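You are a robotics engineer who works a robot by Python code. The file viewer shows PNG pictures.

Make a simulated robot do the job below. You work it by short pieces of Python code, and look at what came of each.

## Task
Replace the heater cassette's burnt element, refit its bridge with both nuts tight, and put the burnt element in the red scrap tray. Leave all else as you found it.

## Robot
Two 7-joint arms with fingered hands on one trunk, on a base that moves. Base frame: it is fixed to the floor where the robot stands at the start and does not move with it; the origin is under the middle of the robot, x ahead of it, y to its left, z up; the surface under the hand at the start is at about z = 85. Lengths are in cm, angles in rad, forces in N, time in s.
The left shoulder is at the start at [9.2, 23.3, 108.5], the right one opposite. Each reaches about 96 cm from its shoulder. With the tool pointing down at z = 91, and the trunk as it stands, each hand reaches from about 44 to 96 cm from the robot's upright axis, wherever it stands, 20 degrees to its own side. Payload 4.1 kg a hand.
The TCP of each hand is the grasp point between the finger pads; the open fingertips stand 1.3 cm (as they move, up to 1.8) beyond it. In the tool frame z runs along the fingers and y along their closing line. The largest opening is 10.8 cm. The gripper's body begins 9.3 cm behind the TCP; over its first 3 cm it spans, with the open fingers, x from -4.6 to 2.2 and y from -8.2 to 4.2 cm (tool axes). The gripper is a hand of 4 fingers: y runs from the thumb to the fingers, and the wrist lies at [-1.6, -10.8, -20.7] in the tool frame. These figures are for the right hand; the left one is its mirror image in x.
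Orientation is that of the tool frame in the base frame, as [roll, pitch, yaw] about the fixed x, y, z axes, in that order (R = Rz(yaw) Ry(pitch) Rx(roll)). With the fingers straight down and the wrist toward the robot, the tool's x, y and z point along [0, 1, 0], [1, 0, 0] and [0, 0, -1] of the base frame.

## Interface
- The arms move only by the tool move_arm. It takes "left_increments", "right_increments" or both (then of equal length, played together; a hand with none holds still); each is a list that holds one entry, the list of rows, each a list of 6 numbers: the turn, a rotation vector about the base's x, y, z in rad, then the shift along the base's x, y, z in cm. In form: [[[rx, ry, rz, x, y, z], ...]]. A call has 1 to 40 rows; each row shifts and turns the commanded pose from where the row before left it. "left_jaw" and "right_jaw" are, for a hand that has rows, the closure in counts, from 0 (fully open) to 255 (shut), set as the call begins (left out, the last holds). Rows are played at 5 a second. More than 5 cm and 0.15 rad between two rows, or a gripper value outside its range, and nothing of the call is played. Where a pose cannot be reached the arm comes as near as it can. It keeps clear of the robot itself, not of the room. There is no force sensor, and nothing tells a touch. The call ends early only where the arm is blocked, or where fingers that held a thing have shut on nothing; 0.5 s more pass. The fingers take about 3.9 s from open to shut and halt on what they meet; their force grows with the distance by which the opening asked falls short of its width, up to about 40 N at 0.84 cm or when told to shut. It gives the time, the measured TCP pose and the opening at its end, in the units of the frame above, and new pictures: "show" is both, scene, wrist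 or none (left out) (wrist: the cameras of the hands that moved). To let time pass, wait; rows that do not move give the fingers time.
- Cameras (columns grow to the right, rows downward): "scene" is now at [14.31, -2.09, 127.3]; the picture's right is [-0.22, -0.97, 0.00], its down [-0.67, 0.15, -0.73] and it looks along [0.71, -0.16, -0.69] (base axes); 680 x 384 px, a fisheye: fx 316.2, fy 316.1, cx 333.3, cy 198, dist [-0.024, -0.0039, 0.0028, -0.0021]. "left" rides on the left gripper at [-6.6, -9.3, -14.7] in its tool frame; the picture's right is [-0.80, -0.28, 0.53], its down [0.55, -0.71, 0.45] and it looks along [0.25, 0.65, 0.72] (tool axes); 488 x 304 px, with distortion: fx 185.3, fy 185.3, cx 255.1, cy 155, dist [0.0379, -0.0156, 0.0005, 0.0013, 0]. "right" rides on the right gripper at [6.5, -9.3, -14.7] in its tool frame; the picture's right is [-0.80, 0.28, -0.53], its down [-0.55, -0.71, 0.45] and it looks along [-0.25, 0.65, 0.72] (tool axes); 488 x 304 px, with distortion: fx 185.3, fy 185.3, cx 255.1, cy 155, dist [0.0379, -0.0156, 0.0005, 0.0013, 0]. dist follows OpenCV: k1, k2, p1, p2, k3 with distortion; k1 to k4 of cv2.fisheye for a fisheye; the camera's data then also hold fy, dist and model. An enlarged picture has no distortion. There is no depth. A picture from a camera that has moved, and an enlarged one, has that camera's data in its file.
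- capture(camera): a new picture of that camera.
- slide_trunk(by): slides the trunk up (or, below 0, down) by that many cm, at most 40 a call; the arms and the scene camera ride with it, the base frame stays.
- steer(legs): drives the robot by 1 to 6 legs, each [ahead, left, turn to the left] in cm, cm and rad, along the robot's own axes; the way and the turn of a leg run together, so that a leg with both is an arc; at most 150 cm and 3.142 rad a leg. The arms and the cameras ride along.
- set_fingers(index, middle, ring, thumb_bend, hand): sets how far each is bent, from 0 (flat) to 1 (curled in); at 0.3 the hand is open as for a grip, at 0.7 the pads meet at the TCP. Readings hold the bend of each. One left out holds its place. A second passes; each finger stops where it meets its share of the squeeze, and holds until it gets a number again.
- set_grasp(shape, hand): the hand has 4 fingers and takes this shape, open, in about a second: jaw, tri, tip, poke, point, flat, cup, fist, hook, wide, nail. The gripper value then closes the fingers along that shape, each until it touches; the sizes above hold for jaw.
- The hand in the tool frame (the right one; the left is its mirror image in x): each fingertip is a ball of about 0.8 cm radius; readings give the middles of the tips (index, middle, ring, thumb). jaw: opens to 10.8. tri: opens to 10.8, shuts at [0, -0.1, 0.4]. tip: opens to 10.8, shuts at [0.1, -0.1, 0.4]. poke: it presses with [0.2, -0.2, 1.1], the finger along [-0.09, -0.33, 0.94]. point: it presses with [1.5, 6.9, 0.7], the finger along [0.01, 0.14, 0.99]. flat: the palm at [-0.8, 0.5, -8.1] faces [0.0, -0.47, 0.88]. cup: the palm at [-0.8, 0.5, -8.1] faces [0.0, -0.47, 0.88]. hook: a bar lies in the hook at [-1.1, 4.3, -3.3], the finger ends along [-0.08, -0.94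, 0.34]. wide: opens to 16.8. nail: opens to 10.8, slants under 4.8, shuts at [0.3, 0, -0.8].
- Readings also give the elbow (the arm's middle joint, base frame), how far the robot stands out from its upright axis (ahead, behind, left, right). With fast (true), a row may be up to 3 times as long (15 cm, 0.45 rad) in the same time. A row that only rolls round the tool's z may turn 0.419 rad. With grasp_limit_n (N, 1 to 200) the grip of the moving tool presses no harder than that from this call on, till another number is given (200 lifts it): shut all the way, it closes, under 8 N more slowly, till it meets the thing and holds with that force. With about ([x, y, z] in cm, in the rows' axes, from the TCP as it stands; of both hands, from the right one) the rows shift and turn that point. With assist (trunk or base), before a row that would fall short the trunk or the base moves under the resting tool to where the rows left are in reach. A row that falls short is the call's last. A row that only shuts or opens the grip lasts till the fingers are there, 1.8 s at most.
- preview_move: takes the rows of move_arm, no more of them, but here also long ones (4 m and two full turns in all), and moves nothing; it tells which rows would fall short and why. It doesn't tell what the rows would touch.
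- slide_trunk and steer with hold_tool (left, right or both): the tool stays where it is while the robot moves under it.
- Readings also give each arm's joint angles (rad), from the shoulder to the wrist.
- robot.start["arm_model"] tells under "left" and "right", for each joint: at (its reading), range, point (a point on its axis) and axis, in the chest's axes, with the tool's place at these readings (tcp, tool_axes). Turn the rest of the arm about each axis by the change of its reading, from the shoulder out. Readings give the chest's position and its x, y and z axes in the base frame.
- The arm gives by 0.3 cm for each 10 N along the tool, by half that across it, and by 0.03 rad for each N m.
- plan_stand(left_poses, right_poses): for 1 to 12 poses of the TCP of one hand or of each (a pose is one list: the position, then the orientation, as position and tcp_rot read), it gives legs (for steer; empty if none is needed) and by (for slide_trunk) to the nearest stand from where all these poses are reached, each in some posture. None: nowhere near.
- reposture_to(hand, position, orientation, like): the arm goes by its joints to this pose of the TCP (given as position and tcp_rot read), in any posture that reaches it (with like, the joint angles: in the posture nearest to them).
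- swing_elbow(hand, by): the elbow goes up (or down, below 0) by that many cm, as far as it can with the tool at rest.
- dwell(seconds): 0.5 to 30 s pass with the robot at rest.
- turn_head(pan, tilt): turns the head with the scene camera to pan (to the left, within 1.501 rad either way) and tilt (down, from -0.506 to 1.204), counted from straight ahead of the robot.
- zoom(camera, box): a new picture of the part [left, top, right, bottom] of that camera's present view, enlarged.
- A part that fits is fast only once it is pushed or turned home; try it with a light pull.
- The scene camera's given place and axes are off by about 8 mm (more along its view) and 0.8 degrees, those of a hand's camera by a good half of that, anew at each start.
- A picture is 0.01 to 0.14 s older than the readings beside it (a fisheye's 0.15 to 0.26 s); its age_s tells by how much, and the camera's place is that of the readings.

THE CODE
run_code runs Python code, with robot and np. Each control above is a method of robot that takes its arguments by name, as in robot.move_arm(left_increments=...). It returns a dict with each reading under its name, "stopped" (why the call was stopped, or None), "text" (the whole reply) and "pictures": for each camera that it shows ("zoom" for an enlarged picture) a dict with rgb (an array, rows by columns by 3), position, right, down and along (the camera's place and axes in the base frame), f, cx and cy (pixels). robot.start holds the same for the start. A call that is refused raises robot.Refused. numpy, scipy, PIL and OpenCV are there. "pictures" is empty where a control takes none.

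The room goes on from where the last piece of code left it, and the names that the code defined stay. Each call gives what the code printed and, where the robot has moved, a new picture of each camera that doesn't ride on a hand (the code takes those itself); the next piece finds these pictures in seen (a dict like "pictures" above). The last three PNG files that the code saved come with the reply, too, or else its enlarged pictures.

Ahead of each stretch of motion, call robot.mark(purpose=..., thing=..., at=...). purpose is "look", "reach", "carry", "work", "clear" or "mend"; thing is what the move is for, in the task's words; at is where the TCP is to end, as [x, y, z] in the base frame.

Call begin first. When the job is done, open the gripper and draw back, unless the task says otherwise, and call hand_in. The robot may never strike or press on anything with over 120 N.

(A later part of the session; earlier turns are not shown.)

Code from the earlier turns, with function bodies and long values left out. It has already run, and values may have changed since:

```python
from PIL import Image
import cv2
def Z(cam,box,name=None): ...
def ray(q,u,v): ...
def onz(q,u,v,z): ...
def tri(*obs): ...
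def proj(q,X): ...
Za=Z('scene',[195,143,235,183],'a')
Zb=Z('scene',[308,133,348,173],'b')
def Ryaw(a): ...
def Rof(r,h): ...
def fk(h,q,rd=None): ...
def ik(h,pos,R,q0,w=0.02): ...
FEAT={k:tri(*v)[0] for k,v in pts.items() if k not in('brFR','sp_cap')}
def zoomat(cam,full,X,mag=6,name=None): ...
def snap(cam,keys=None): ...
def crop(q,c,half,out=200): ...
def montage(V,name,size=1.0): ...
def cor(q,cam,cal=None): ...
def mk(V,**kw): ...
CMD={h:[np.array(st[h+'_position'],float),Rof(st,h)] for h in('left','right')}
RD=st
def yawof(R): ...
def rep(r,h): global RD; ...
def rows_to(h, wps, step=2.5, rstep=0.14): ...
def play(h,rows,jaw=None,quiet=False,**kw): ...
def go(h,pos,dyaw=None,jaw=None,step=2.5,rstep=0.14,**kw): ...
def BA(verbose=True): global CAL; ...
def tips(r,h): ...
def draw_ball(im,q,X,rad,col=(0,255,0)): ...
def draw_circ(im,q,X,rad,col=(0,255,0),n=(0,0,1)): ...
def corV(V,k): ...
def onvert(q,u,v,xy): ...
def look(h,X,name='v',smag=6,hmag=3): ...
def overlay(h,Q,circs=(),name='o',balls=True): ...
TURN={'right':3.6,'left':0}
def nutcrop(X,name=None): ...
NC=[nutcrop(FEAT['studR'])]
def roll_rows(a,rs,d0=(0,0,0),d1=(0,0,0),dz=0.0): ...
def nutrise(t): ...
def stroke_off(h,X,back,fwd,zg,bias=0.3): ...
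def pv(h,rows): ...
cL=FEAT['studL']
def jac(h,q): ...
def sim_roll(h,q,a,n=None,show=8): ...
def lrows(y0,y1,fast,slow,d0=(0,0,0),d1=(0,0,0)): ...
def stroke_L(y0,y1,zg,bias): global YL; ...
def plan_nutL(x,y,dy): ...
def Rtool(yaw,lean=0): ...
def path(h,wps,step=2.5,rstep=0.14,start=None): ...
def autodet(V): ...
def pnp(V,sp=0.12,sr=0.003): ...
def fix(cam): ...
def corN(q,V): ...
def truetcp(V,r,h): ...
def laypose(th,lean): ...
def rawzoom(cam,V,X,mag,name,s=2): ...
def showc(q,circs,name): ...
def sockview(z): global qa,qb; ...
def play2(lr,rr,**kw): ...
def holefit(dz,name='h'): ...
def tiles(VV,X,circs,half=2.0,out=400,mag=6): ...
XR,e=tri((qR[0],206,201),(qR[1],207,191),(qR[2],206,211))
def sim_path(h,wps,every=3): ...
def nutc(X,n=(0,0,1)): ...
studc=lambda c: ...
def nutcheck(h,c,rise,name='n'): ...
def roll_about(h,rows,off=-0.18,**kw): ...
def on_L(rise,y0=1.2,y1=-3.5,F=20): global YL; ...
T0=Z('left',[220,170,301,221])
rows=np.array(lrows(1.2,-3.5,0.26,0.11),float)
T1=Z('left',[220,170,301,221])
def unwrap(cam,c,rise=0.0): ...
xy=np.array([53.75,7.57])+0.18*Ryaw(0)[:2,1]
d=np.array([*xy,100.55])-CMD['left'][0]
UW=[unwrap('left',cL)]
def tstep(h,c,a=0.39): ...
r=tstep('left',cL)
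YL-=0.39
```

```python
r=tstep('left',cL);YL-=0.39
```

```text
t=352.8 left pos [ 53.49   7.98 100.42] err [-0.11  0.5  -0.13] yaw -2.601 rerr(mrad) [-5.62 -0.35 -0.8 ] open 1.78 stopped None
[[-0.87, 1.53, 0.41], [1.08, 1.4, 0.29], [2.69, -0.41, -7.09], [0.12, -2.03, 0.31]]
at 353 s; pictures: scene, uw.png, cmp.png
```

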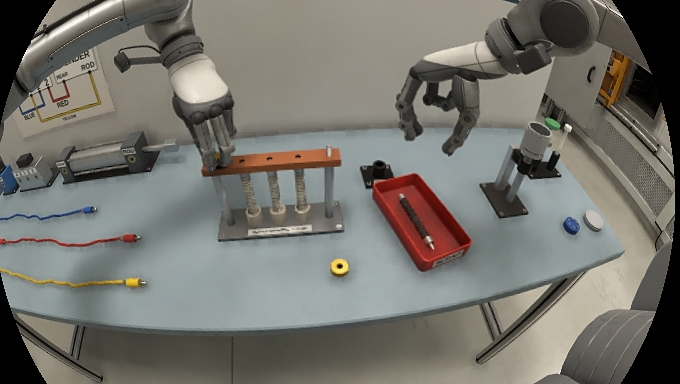

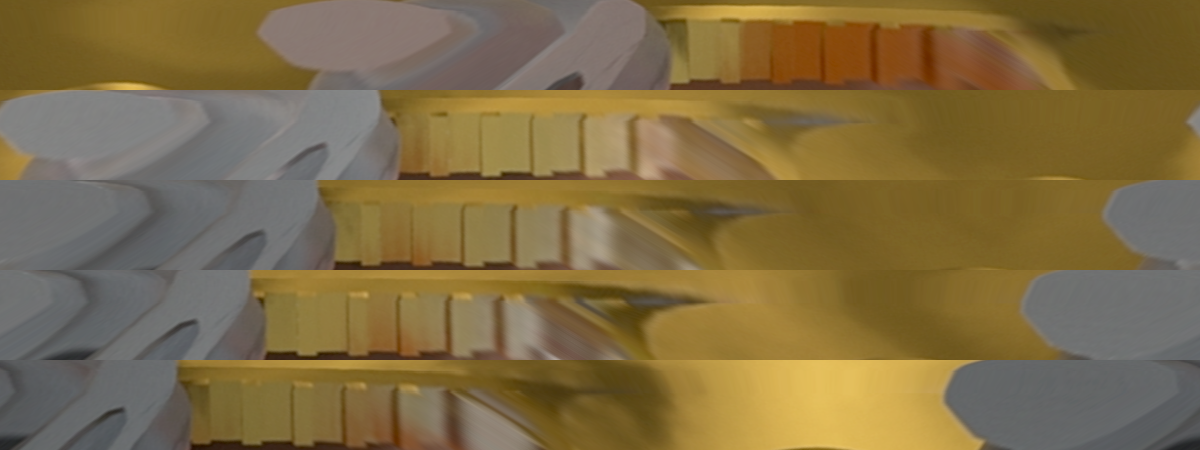

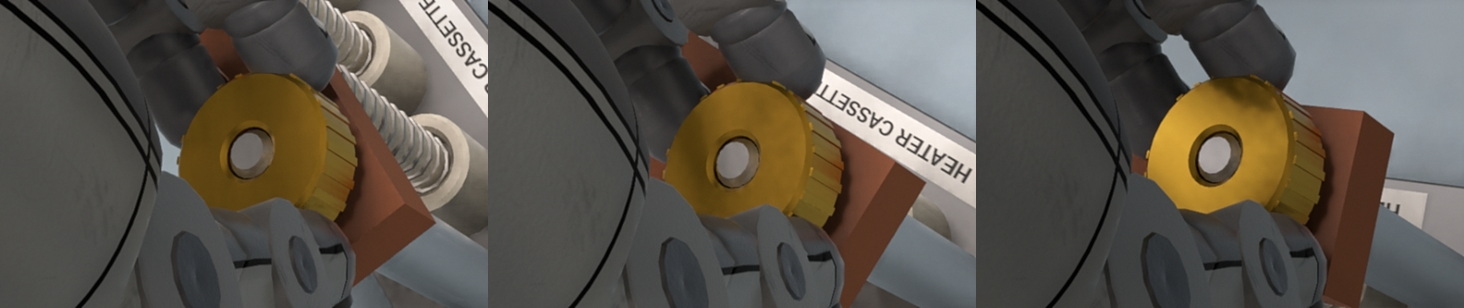

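```python
RS=[unwrap('right',cL)]
for i in range(2):
    r=roll_about('left',[[0,0,-0.085,0,0,0]]*2,grasp_limit_n=40);YL-=0.17;print(r['left_fingertips']);UW.append(unwrap('left',cL));RS.append(unwrap('right',cL))
Image.fromarray(np.vstack([w[0][:,:600] for w in UW[-4:]])).resize((1200,720),Image.LANCZOS).save('uw.png');Image.fromarray(np.vstack([np.hstack([w[1] for w in UW[-3:]]),np.hstack([w[1] for w in RS[-3:]])])).save('cmp.png')
```

```text
t=353.7 left pos [ 53.36   8.04 100.54] err [-0.22  0.54 -0.01] yaw -2.763 rerr(mrad) [-5.4   2.81  7.19] open 1.64 stopped None
[[-0.57, 1.38, 0.35], [0.57, 1.53, 0.37], [2.69, -0.41, -7.09], [0.13, -2.1, 0.3]]
t=354.6 left pos [ 53.42   7.72 100.43] err [-0.15  0.19 -0.12] yaw -2.933 rerr(mrad) [-4.48  6.82  7.19] open 1.64 stopped None
[[-0.54, 1.33, 0.47], [0.63, 1.38, 0.3], [2.69, -0.41, -7.09], [0.13, -2.1, 0.3]]
at 355 s; pictures: scene, uw.png, cmp.png
```

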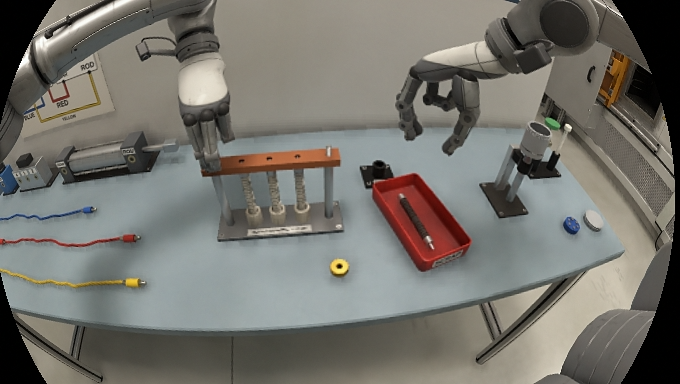

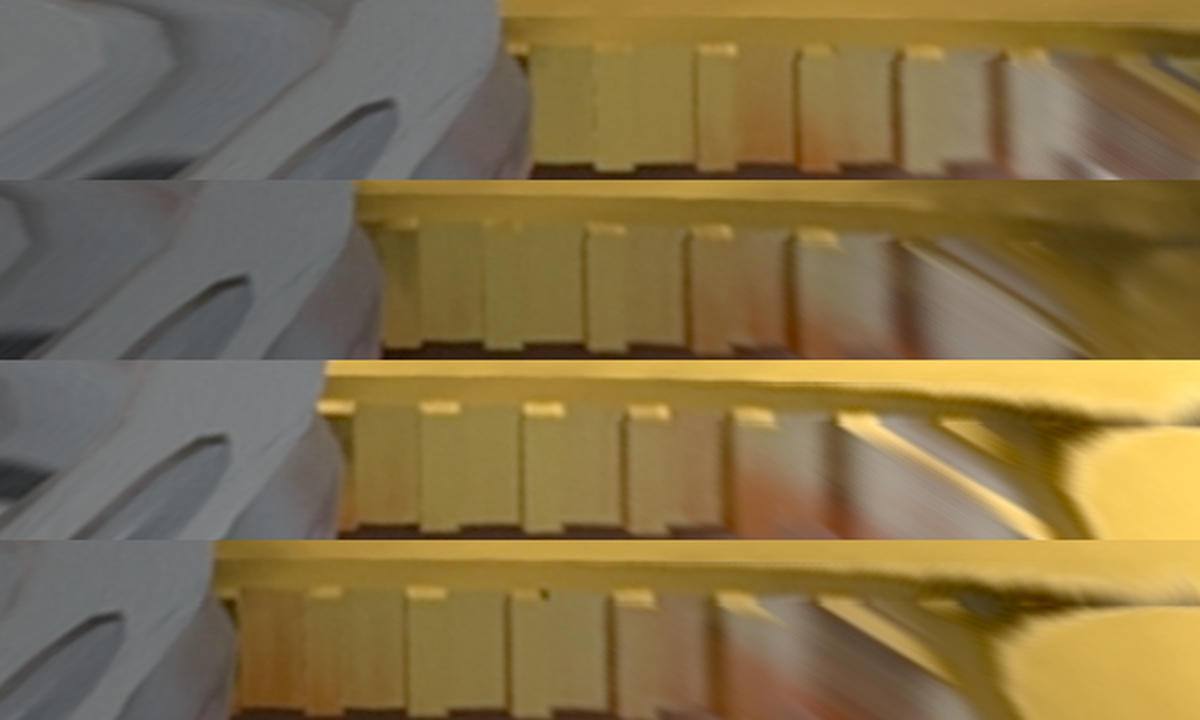

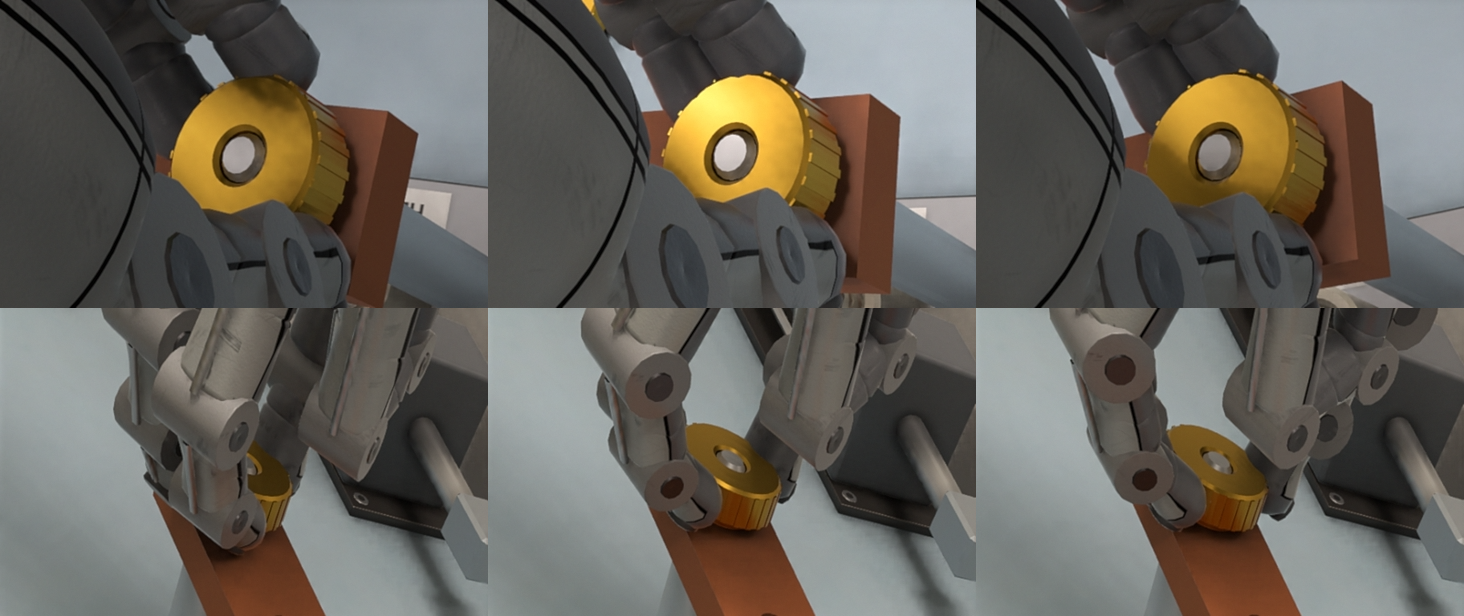

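```python
Image.fromarray(np.vstack([w[0][:,550:1150] for w in RS])).resize((1200,540),Image.LANCZOS).save('uw.png')
Image.fromarray(np.hstack([(255*(w[1][100:240,170:320]/255.)**0.7).astype(np.uint8) for w in RS])).resize((1575,490),Image.LANCZOS).save('cmp.png')
print(RD['text'][:500])
```

```text
time_s: 354.6
left_position: [53.42, 7.72, 100.43]
left_tcp_rot: [3.134, -0.003, -1.362]
left_opening: 1.64
left_shape: tri
left_bend: [0.66, 0.66, 1.0, 0.59]
left_fingertips: [[-0.54, 1.33, 0.47], [0.63, 1.38, 0.3], [2.69, -0.41, -7.09], [0.13, -2.1, 0.3]]
left_joint angles: [1.763, 0.799, -1.278, 1.574, 2.531, -1.77, -1.665]
left_elbow: [43.31, 35.8, 120.93]
right_position: [45.17, -21.93, 105.16]
right_tcp_rot: [3.137, -0.004, 2.169]
right_opening: 3.73
right_shape: tri
right_bend: [0.56, 0.5
at 355 s; pictures: uw.png, cmp.png
```

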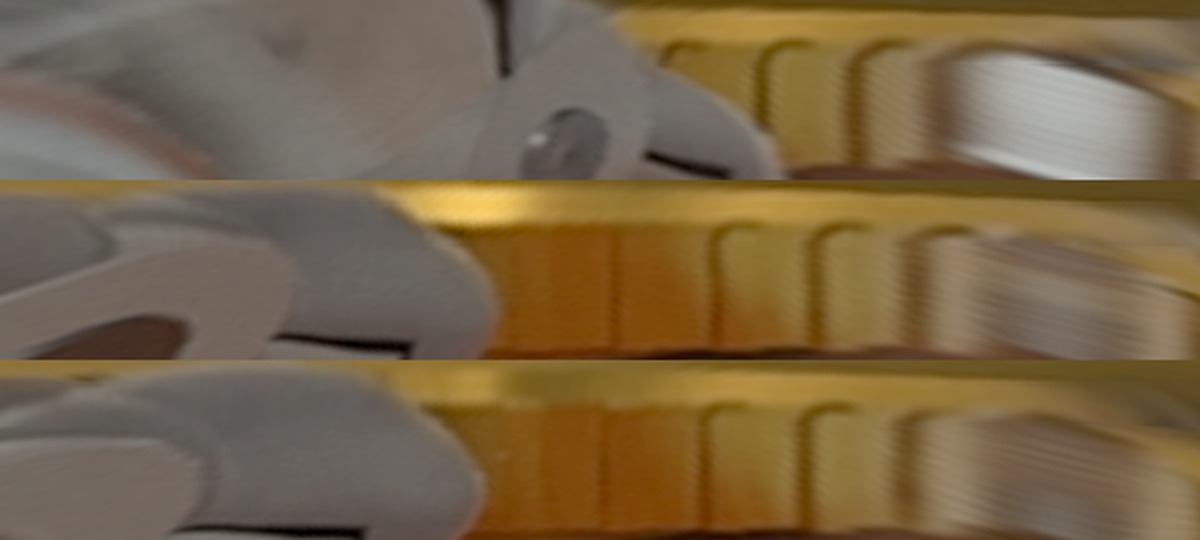

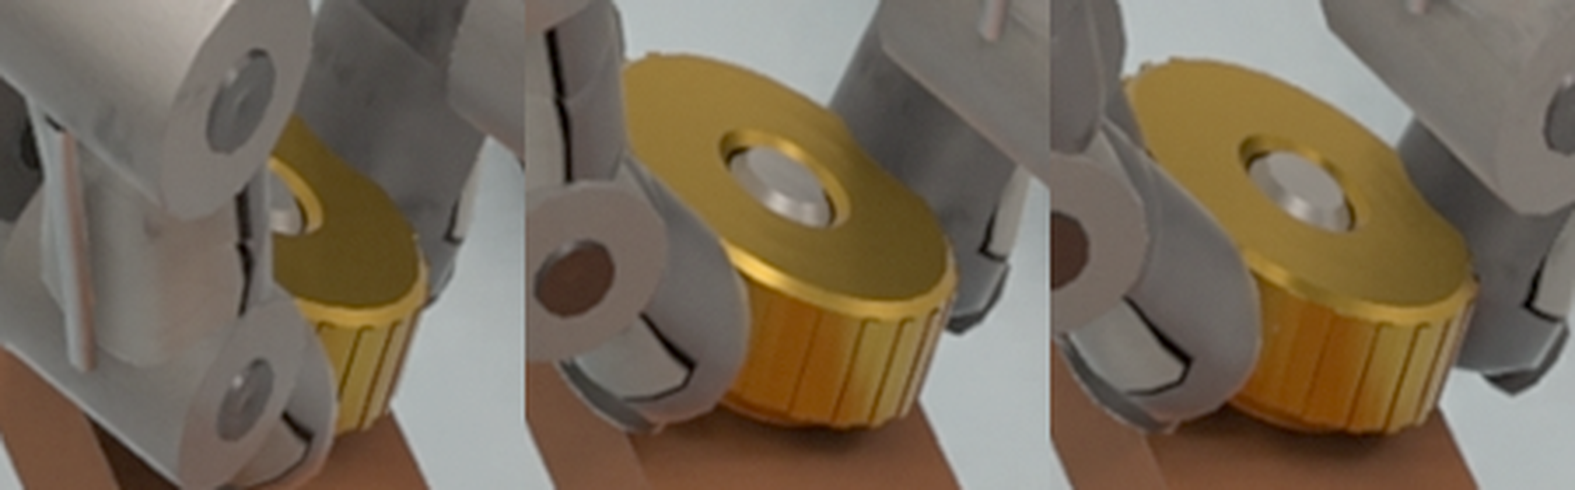

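```python
r=roll_about('left',[[0,0,-0.09,0,0,0]]*2);YL-=0.18;print(r['left_fingertips']);UW.append(unwrap('left',cL));RS.append(unwrap('right',cL))
Image.fromarray(np.vstack([w[0][:,550:1150] for w in RS[-3:]]+[w[0][:,:600] for w in UW[-2:]])).resize((1200,900),Image.LANCZOS).save('uw.png')
Image.fromarray(np.hstack([(255*(w[1][100:240,170:320]/255.)**0.7).astype(np.uint8) for w in RS[-3:]])).resize((1575,490),Image.LANCZOS).save('cmp.png')
```

```text
t=355.5 left pos [ 53.38   7.92 100.38] err [-0.19  0.35 -0.17] yaw -3.110 rerr(mrad) [-4.15  5.48 10.19] open 1.63 stopped None
[[-0.54, 1.33, 0.47], [0.75, 1.33, 0.3], [2.69, -0.41, -7.09], [0.13, -2.1, 0.3]]
at 355 s; pictures: scene, uw.png, cmp.png
```

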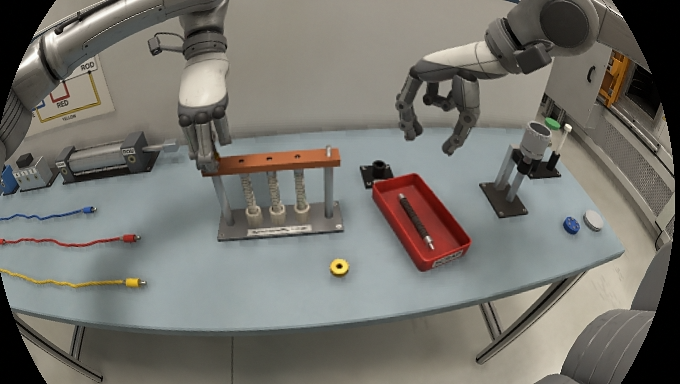

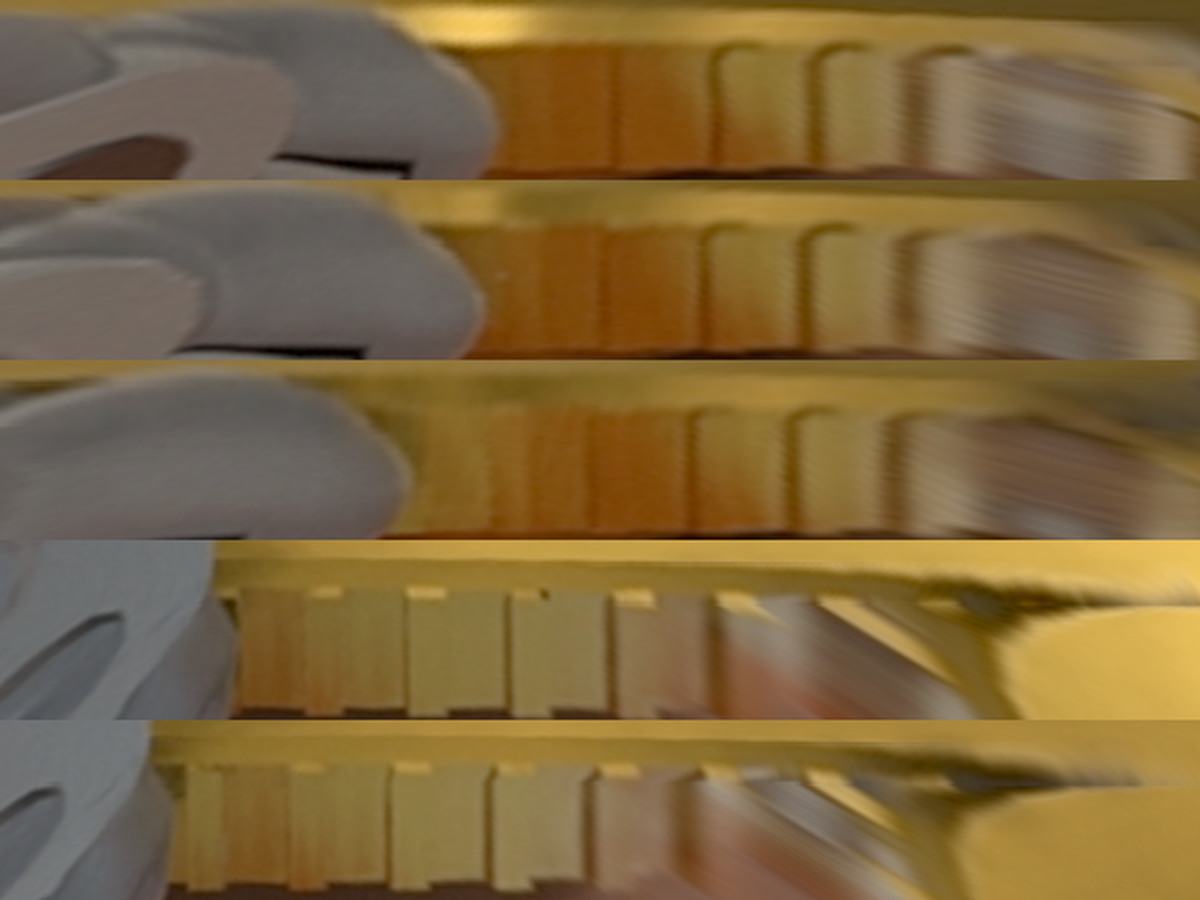

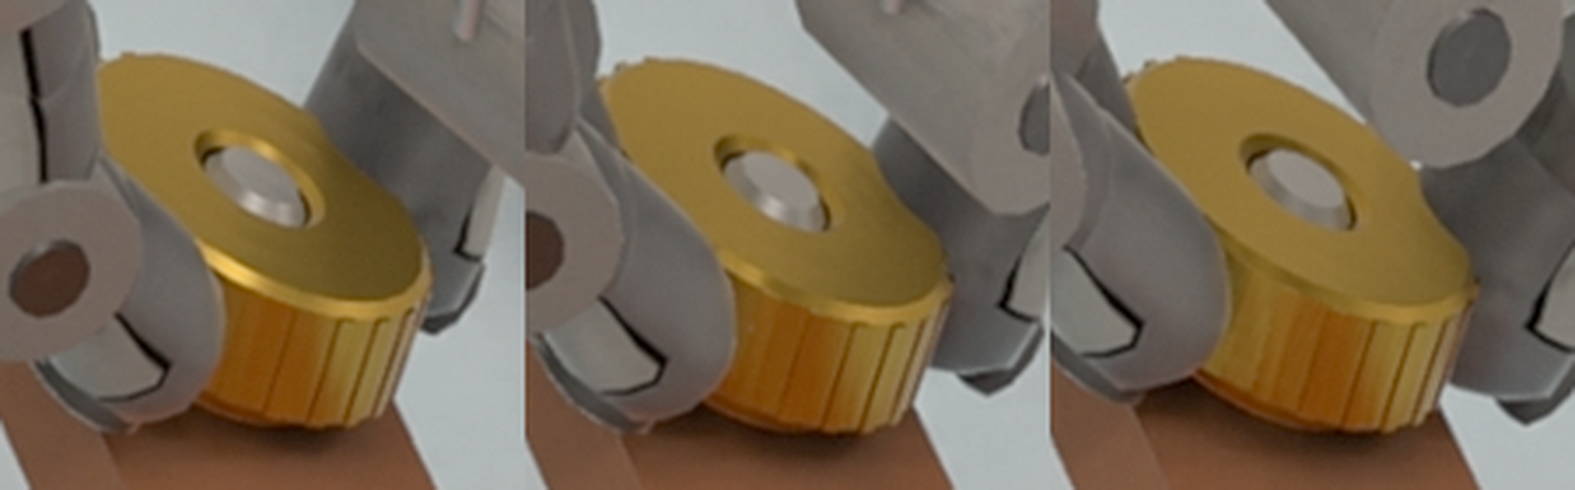

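```python
r=roll_about('left',[[0,0,-0.1,0,0,0]]*2);YL-=0.2;print(r['left_fingertips']);UW.append(unwrap('left',cL));RS.append(unwrap('right',cL))
Image.fromarray(np.vstack([w[0][:,550:1150] for w in RS[-3:]]+[w[0][:,:600] for w in UW[-2:]])).resize((1200,900),Image.LANCZOS).save('uw.png')
```

```text
t=356.4 left pos [ 53.53   7.89 100.42] err [-0.04  0.29 -0.13] yaw 2.972 rerr(mrad) [-6.57  8.86  9.17] open 1.55 stopped None
[[-1.12, 1.36, 0.31], [0.88, 1.27, 0.27], [2.69, -0.41, -7.09], [0.08, -1.99, 0.25]]
at 356 s; pictures: scene, uw.png
```

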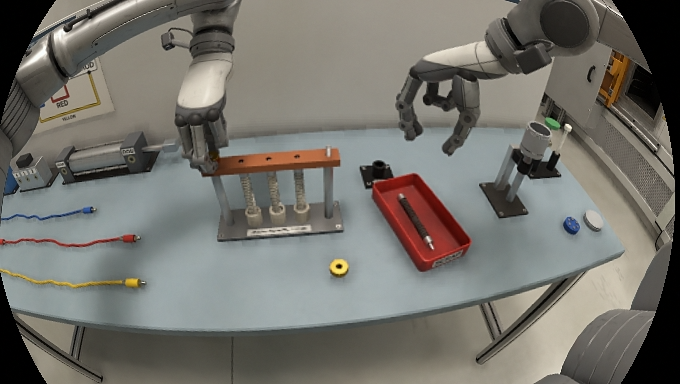

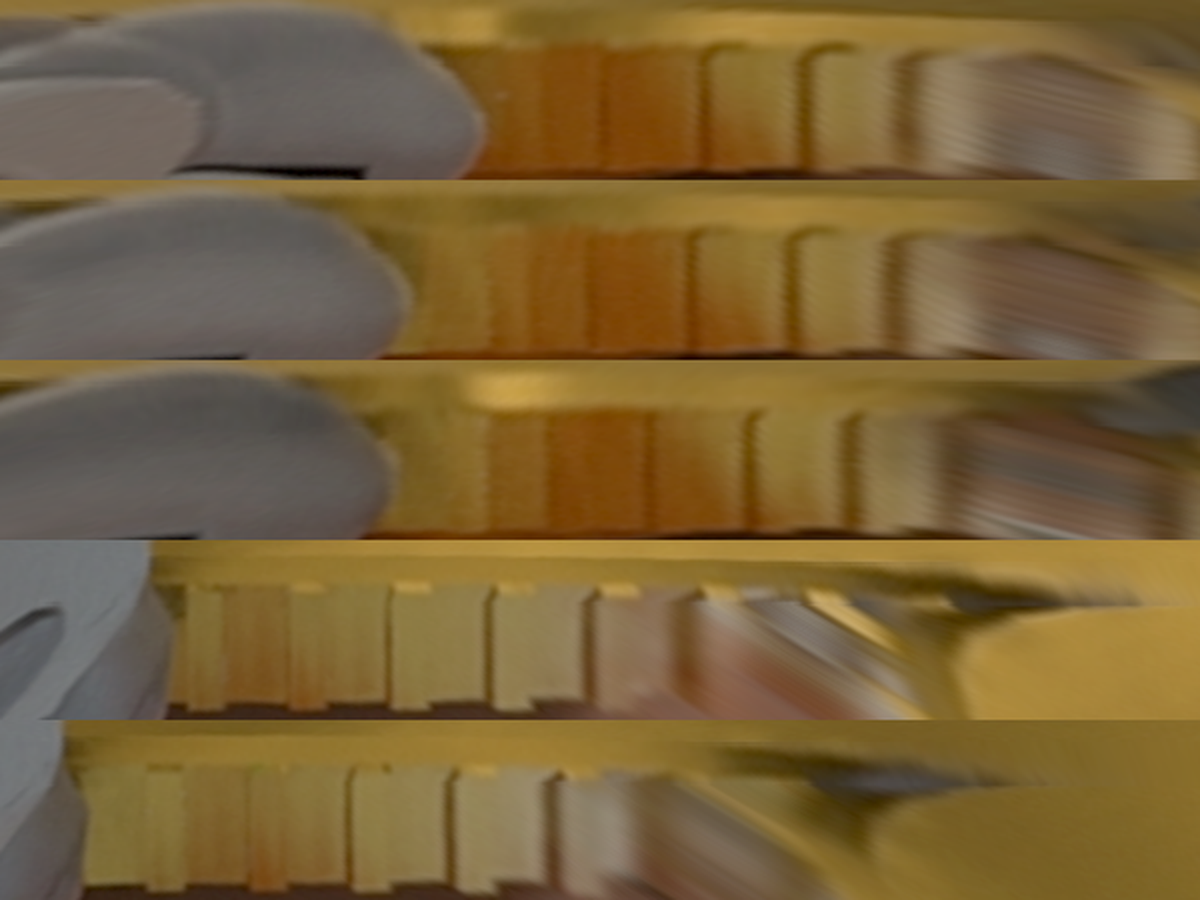

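```python
play('left',[[0]*6],jaw=152)
xy=np.array([53.72,7.57])+0.18*Ryaw(-1.5)[:2,1];d=np.array([*xy,100.6])-CMD['left'][0]
r=play('left',lrows(YL,-1.5,0.3,0.2,(d[0],d[1],0.3),(0,0,d[2]-0.3)));YL=-1.5
def cropq(q,X,half=1.8,out=600):
    q=cor(q,'scene');return crop(q,proj(q,X),half*q['f']/((X-q['position'])@q['along']),out)[0]
full=robot.capture(camera='scene')['pictures']['scene'];qn=zoomat('scene',cor(full,'scene'),cL,12)
A=cropq(Za,cL-[0,0,.8],2.2);B=cropq(qn,cL-[0,0,.8],2.2)
Image.fromarray(np.hstack([A,B])).save('cmp.png')
for im in(A,B):
    hsv=cv2.cvtColor(im,cv2.COLOR_RGB2HSV).astype(float);s=hsv[:,280:300,1].mean(1);g=np.gradient(cv2.GaussianBlur(s[:,None],(0,0),1.5).ravel())
    from scipy.signal import find_peaks
    pk=find_peaks(abs(g),height=5)[0];print([(int(i),round(g[i])) for i in pk])
print(nutrise(cropq(Za,cL,2.5,500)),nutrise(cropq(qn,cL,2.5,500)))
```

```text
t=358.0 left pos [ 53.37   7.92 100.46] err [-0.2   0.32 -0.09] yaw 2.961 rerr(mrad) [ 2.97  5.15 -1.79] open 4.42 stopped None
t=360.0 left pos [ 53.44   7.67 100.53] err [-0.29  0.28 -0.07] yaw -1.503 rerr(mrad) [-6.72  1.54 -2.79] open 4.37 stopped None
[(106, 28), (187, -22), (245, 19), (437, 9), (450, -7)]
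[(108, 25), (188, -23), (246, 18), (329, 6), (441, 7), (446, -9)]
0.011627906976744186 0.011627906976744186
at 360 s; pictures: scene, cmp.png
```

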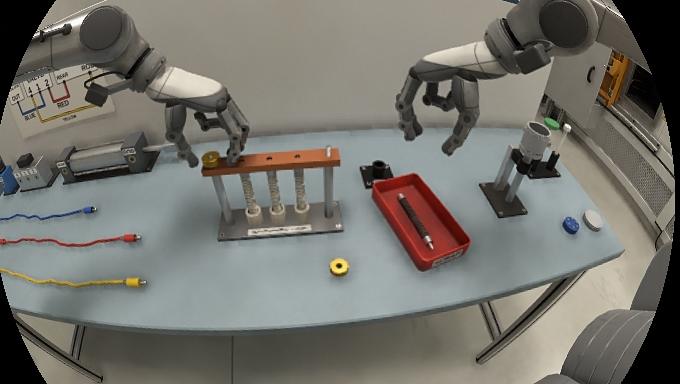

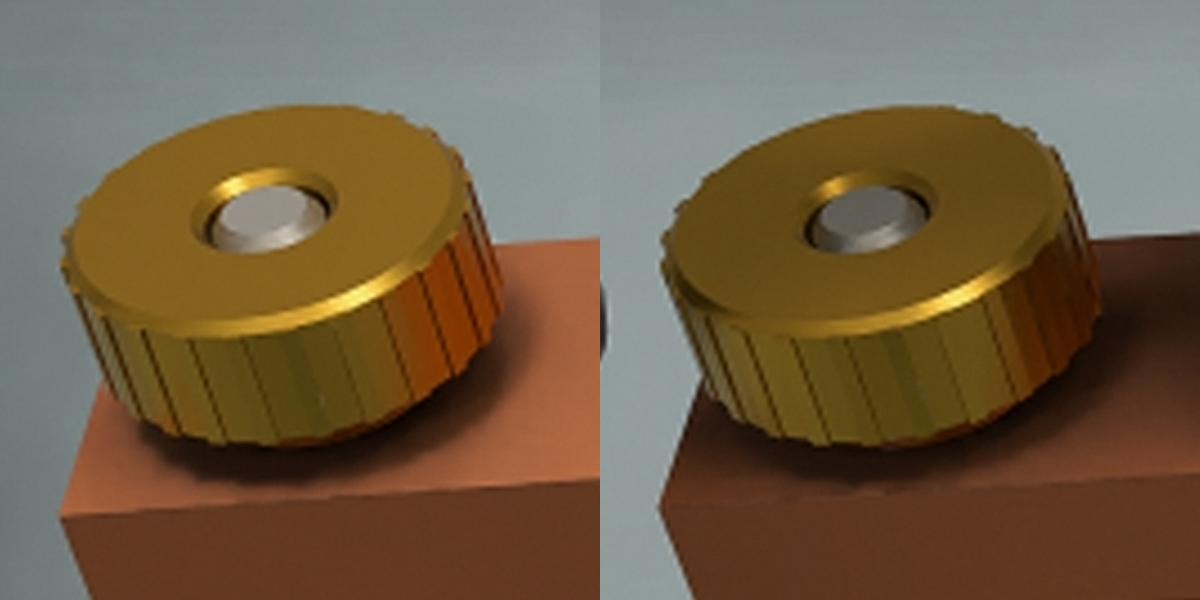

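```python
r=play('left',[[0,0,0,0.08,0,0]],jaw=255,grasp_limit_n=40)
r=play('left',[[0]*6]*3) if r['left_opening']>2.3 else r
print(r['left_fingertips'])
SS=[unwrap('scene',cL)];UW=[unwrap('left',cL)]
for i in range(3):
    r=roll_about('left',[[0,0,-0.09,0,0,0]]*2);YL-=0.18;print(r['left_fingertips']);UW.append(unwrap('left',cL));SS.append(unwrap('scene',cL))
Image.fromarray(np.vstack([w[0][:,300:900] for w in SS]+[w[0][:,100:700] for w in UW])).resize((900,1080),Image.LANCZOS).save('uw.png')
```

```text
t=361.9 left pos [ 53.62   7.71 100.38] err [-0.19  0.32 -0.22] yaw -1.506 rerr(mrad) [ 1.86 -3.88 -5.79] open 1.73 stopped None
[[-1.12, 1.32, 0.4], [0.97, 1.52, 0.41], [2.63, -0.83, -6.49], [0.09, -2.02, 0.34]]
t=362.8 left pos [ 53.46   7.8  100.52] err [-0.32  0.41 -0.08] yaw -1.673 rerr(mrad) [-0.59  0.06  7.2 ] open 1.48 stopped None
[[-0.85, 1.48, 0.41], [0.97, 1.52, 0.41], [2.72, -0.4, -7.14], [0.07, -1.86, 0.27]]
t=363.7 left pos [ 53.43   7.84 100.5 ] err [-0.32  0.44 -0.1 ] yaw -1.843 rerr(mrad) [-1.66  3.6  17.21] open 1.51 stopped None
[[-1.04, 1.29, 0.4], [1.11, 1.54, 0.44], [2.72, -0.4, -7.14], [0.07, -1.86, 0.27]]
t=364.6 left pos [ 53.29   8.11 100.41] err [-0.43  0.7  -0.19] yaw -2.034 rerr(mrad) [-2.75  6.98  6.22] open 1.43 stopped None
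[[-1.15, 0.51, 0.1], [1.11, 1.71, 0.39], [2.72, -0.4, -7.14], [-0.02, -1.8, 0.12]]
at 365 s; pictures: scene, uw.png
```

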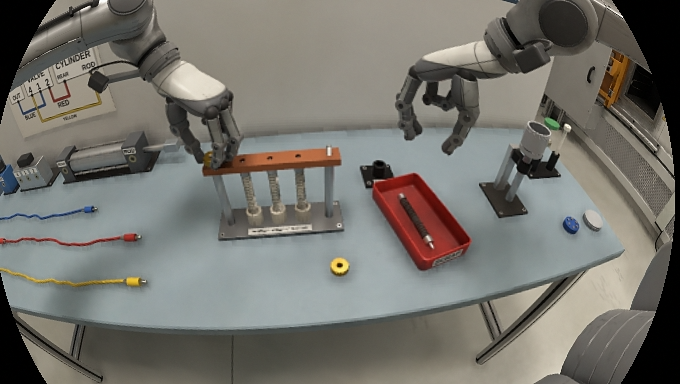

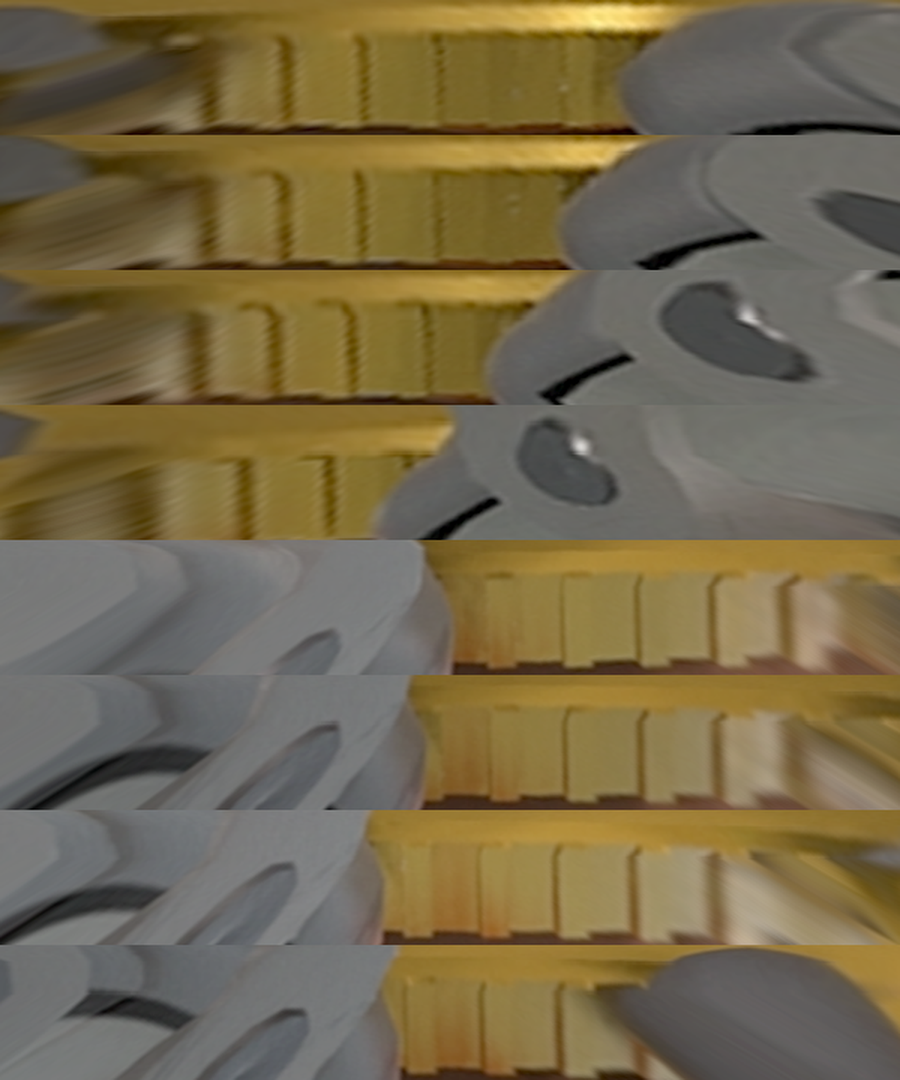

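```python
robot.mark(purpose='clear',thing='left nut',at=[58,21,108])
r=play('left',[[0]*6],jaw=140)
r=play('left',[[0]*6]*2) if r['left_opening']<4 else r
p=CMD['left'][0].copy()
r=play('left',path('left',[(p+[0,0,1],None),(p+[0,0,3.5],None),([58,21,108],Rtool(-1.4))],step=2.2,rstep=0.1))
RR=Rtool(0.6);want=XR+0.15*RR[:,1];want[2]=86.45;print(want)
robot.mark(purpose='reach',thing='right nut',at=[float(x) for x in want])
tg=want+[0.1,-0.12,0]
r=play('right',path('right',[([42,-12,99],RR),([tg[0],tg[1],93],None),([tg[0],tg[1],88.4],None)],step=2.2),jaw=150)
VV={c:fix(c) for c in('scene','left','right')};P=truetcp(VV['right'],r,'right')[0];print(P,want-P)
a,qR=tiles(VV,XR,[(XR,0.52),(XR-[0,0,.1],1.4)],half=4,mag=3)
Image.fromarray(a).save('n.png')
```

```text
t=366.2 left pos [ 53.51   7.69 100.47] err [-0.21  0.28 -0.13] yaw -2.043 rerr(mrad) [-2.3   3.41 -2.79] open 4.9 stopped None
t=368.8 left pos [ 57.9   21.37 108.11] err [-0.1   0.37  0.11] yaw -1.403 rerr(mrad) [-3.88  1.37 -2.79] open 4.89 stopped None
[40.9  -8.81 86.45]
t=372.4 right pos [41.03 -8.83 88.52] err [0.03 0.1  0.12] yaw 0.598 rerr(mrad) [ 5.07 -2.1  -1.8 ] open 4.42 stopped None
scene ['sp_scrBL', 'sp_scrFL', 'scrFL'] cost 0.2 dpos [ 0.02 -0.01 -0.03] drot [-0.64  0.1   0.71]
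left ['scrFR', 'sp_scrBL', 'sp_scrFL', 'scrFL', 'scrBL', 'sp_scrFR'] cost 1.0 dpos [-0.03 -0.08 -0.  ] drot [-1.47 -0.26  0.74]
right ['scrFL'] cost 0.1 dpos [ 0.   -0.03 -0.03] drot [-0.63  0.35 -0.41]
[41.03 -8.87 88.49] [-0.12  0.06 -2.04]
at 372 s; pictures: scene, n.png
```

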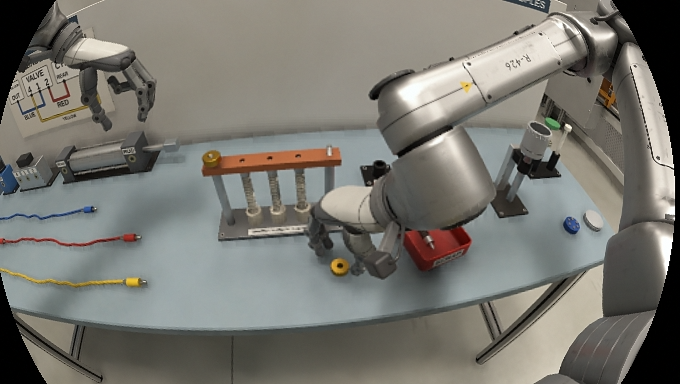

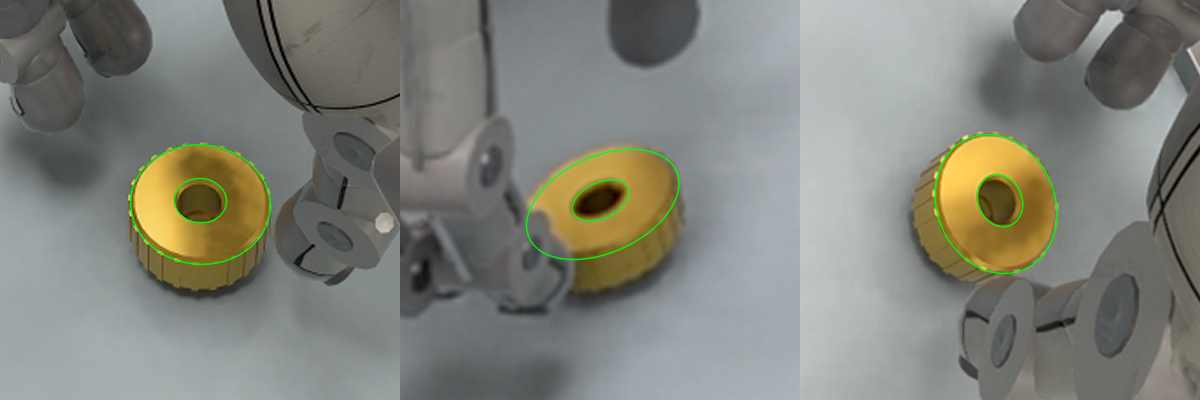

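```python
r=go('right',CMD['right'][0]+[-0.1,0.06,-2.02],step=0.68)
Q=look('right',XR,name='w',smag=9)
u_=proj(Q['right'],XR+[0.9,0,0]).round().astype(int);px=Q['right']['rgb'][u_[1],u_[0]].astype(int);print(px)
assert px[0]-px[2]>40
r=play('right',[[0]*6],jaw=255,grasp_limit_n=12)
print(r['right_fingertips'])
G0=Z('right',[210,170,291,221])
Q=look('right',XR,smag=9)
```

```text
t=373.5 right pos [40.84 -8.91 86.44] err [-0.06 -0.04  0.06] yaw 0.598 rerr(mrad) [ 5.89 -1.54 -1.81] open 4.42 stopped None
[120  81  20]
t=375.4 right pos [40.87 -8.95 86.43] err [-0.03 -0.08  0.05] yaw 0.598 rerr(mrad) [ 5.07 -2.1  -1.8 ] open 2.06 stopped None
[[1.03, 1.6, 0.49], [-0.89, 1.74, 0.42], [-2.69, -0.79, -6.39], [-0.12, -1.94, 0.33]]
at 375 s; pictures: scene, w_right.png, v_scene.png, v_right.png
```

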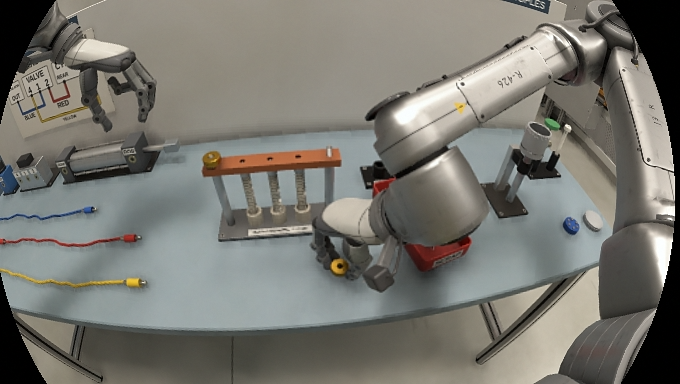

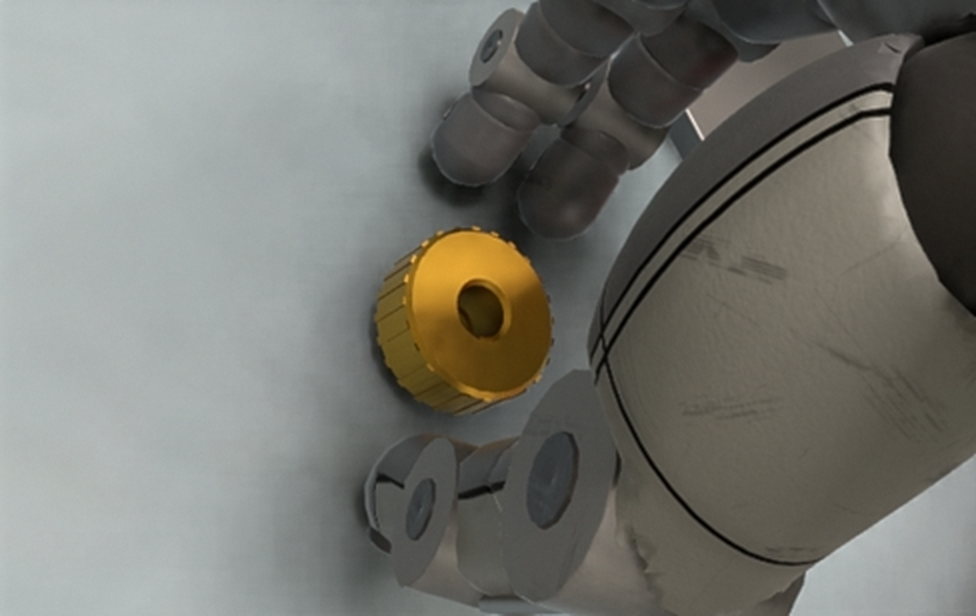

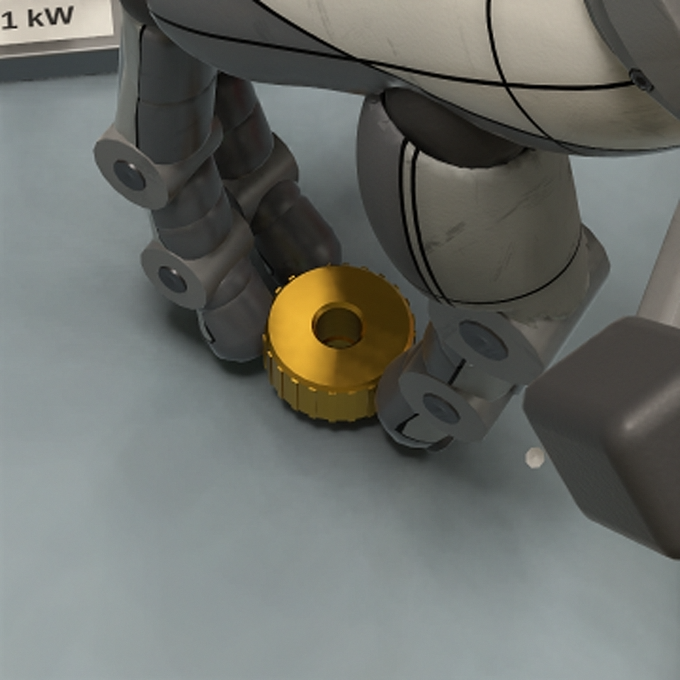

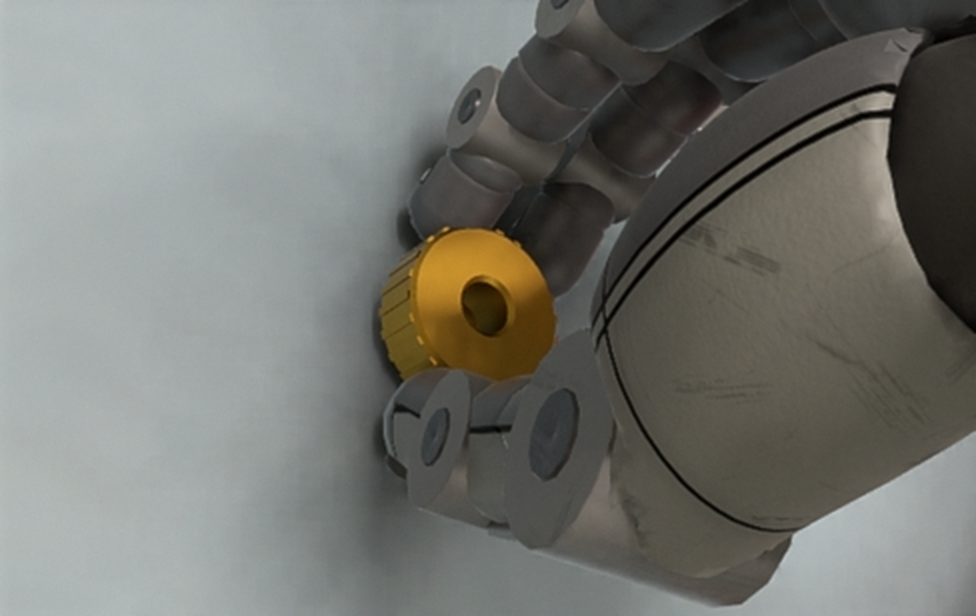

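```python
cR=FEAT['studR'];p=CMD['right'][0].copy()
robot.mark(purpose='carry',thing='right nut',at=[52.05,-9.6,101.1])
tg=np.array([cR[0]+0.13,cR[1]-0.1,102.45])
rows=path('right',[(p+[0,0,1.6],None)],step=0.8)+path('right',[([41,-9,97.5],None),([42.5,-9.1,101.8],None),([46,-9.3,103.5],None),(tg+[0,0,1],None),(tg,None)],step=2.2,start=(p+[0,0,1.6],CMD['right'][1]))
r=play('right',rows)
G1=Z('right',[210,170,291,221]);Image.fromarray(np.hstack([G0['rgb'],G1['rgb']])).save('cmp.png')
VV={c:fix(c) for c in('scene','right','left')};P=truetcp(VV['right'],r,'right')[0];print(P)
X=np.array([cR[0],cR[1],P[2]+0.07])
a,qR=tiles(VV,X-[0,0,1.2],nutc(X)+studc(cR),half=2.8,out=500,mag=4)
Image.fromarray(a).save('n.png')
```

```text
t=379.1 right pos [ 51.95  -9.49 102.35] err [-0.17  0.17 -0.1 ] yaw 0.598 rerr(mrad) [ 5.07 -2.1  -1.8 ] open 1.82 stopped None
scene ['scrFR', 'scrBR', 'sp_scrBL', 'sp_scrFL', 'scrFL'] cost 0.2 dpos [ 0.04 -0.01 -0.03] drot [-0.17  0.14  0.38]
right ['scrFR', 'scrBR', 'sp_scrBL', 'sp_scrFL', 'scrFL', 'scrBL', 'sp_scrFR'] cost 0.5 dpos [-0.03 -0.02  0.03] drot [-0.82  0.32  0.59]
left ['scrFR', 'sp_scrBL', 'sp_scrFL', 'scrFL', 'scrBL', 'sp_scrFR'] cost 1.1 dpos [-0.04 -0.08  0.  ] drot [-1.64 -0.24  0.72]
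[ 51.92  -9.52 102.37]
at 379 s; pictures: scene, cmp.png, n.png
```

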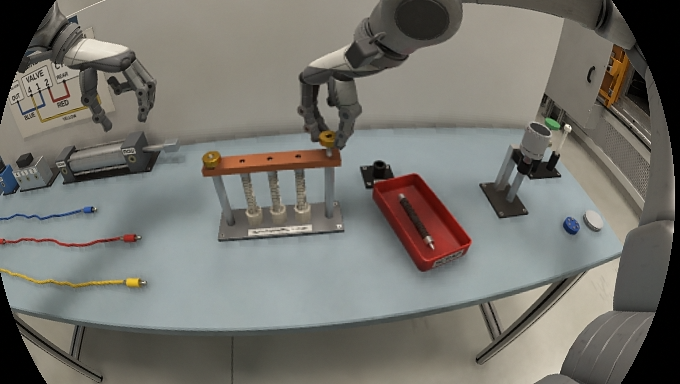

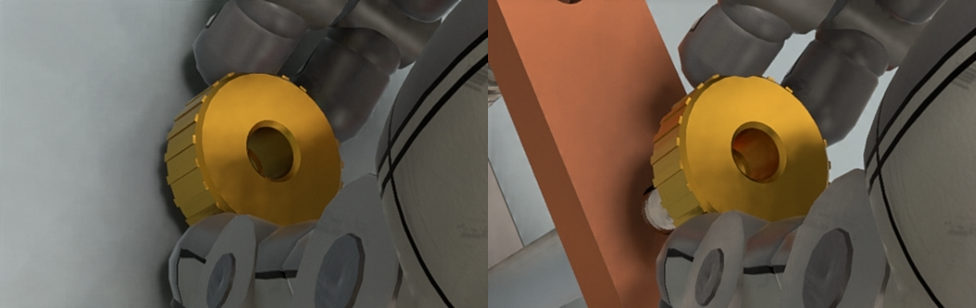

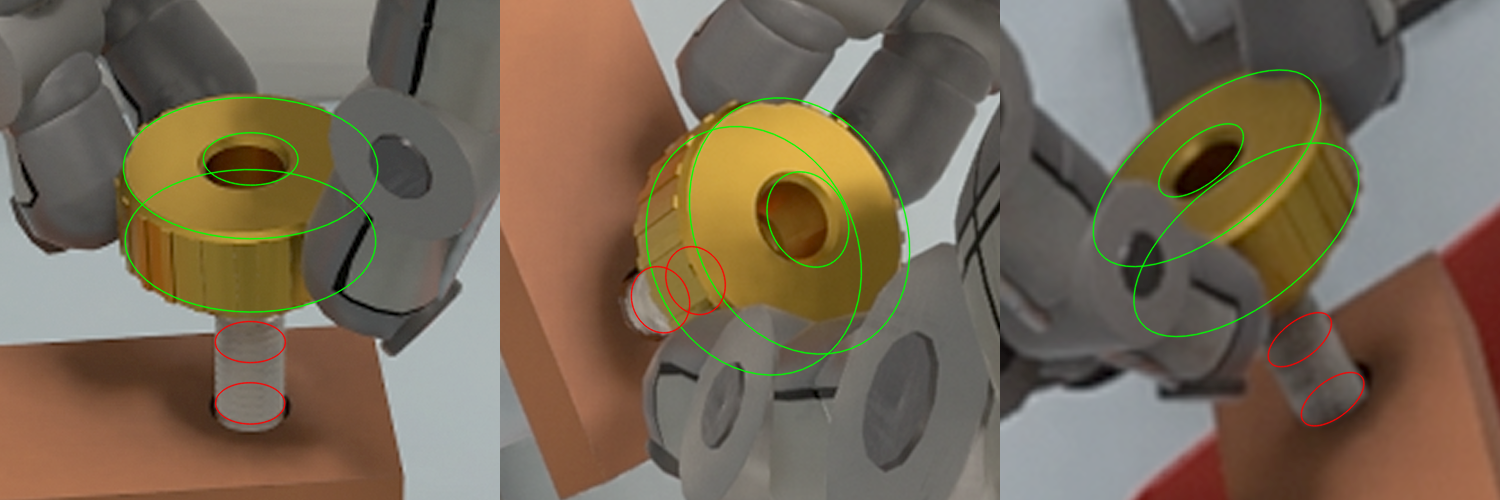

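```python
r=play('right',[[0,0,0,0.02,-0.07,-0.1]]+[[0,0,0,0,0,-0.2]]*6)
G2=Z('right',[210,170,291,221]);Image.fromarray(np.hstack([G1['rgb'],G2['rgb']])).save('cmp.png')
VV={c:fix(c) for c in('scene','right','left')};P=truetcp(VV['right'],r,'right')[0];print(P)
X=np.array([cR[0],cR[1],101.16])
a,qR=tiles(VV,X-[0,0,0.6],nutc(X),half=2.8,out=500,mag=4)
Image.fromarray(a).save('n.png')
NC.append(nutcrop(cR));R0rise=nutrise(cropq(Zb,cR,2.5,500));print(R0rise,nutrise(NC[-1])-R0rise)
```

```text
t=381.0 right pos [ 52.14  -9.64 101.11] err [ 0.    0.09 -0.04] yaw 0.598 rerr(mrad) [ 5.89 -1.54 -1.81] open 1.88 stopped None
scene ['scrFR', 'scrBR', 'sp_scrBL', 'sp_scrFL', 'scrFL'] cost 0.1 dpos [ 0.02 -0.01 -0.02] drot [-0.25  0.15  0.27]
right ['scrFR', 'scrBR', 'sp_scrBL', 'sp_scrFL', 'scrFL', 'scrBL', 'sp_scrFR'] cost 0.6 dpos [-0.05 -0.02 -0.  ] drot [-0.18  0.82  1.12]
left ['scrFR', 'sp_scrBL', 'sp_scrFL', 'scrFL', 'scrBL', 'sp_scrFR'] cost 1.0 dpos [-0.04 -0.08  0.  ] drot [-1.59 -0.23  0.73]
[ 52.07  -9.65 101.1 ]
0.011627906976744186 0.5
at 381 s; pictures: scene, cmp.png, n.png
```

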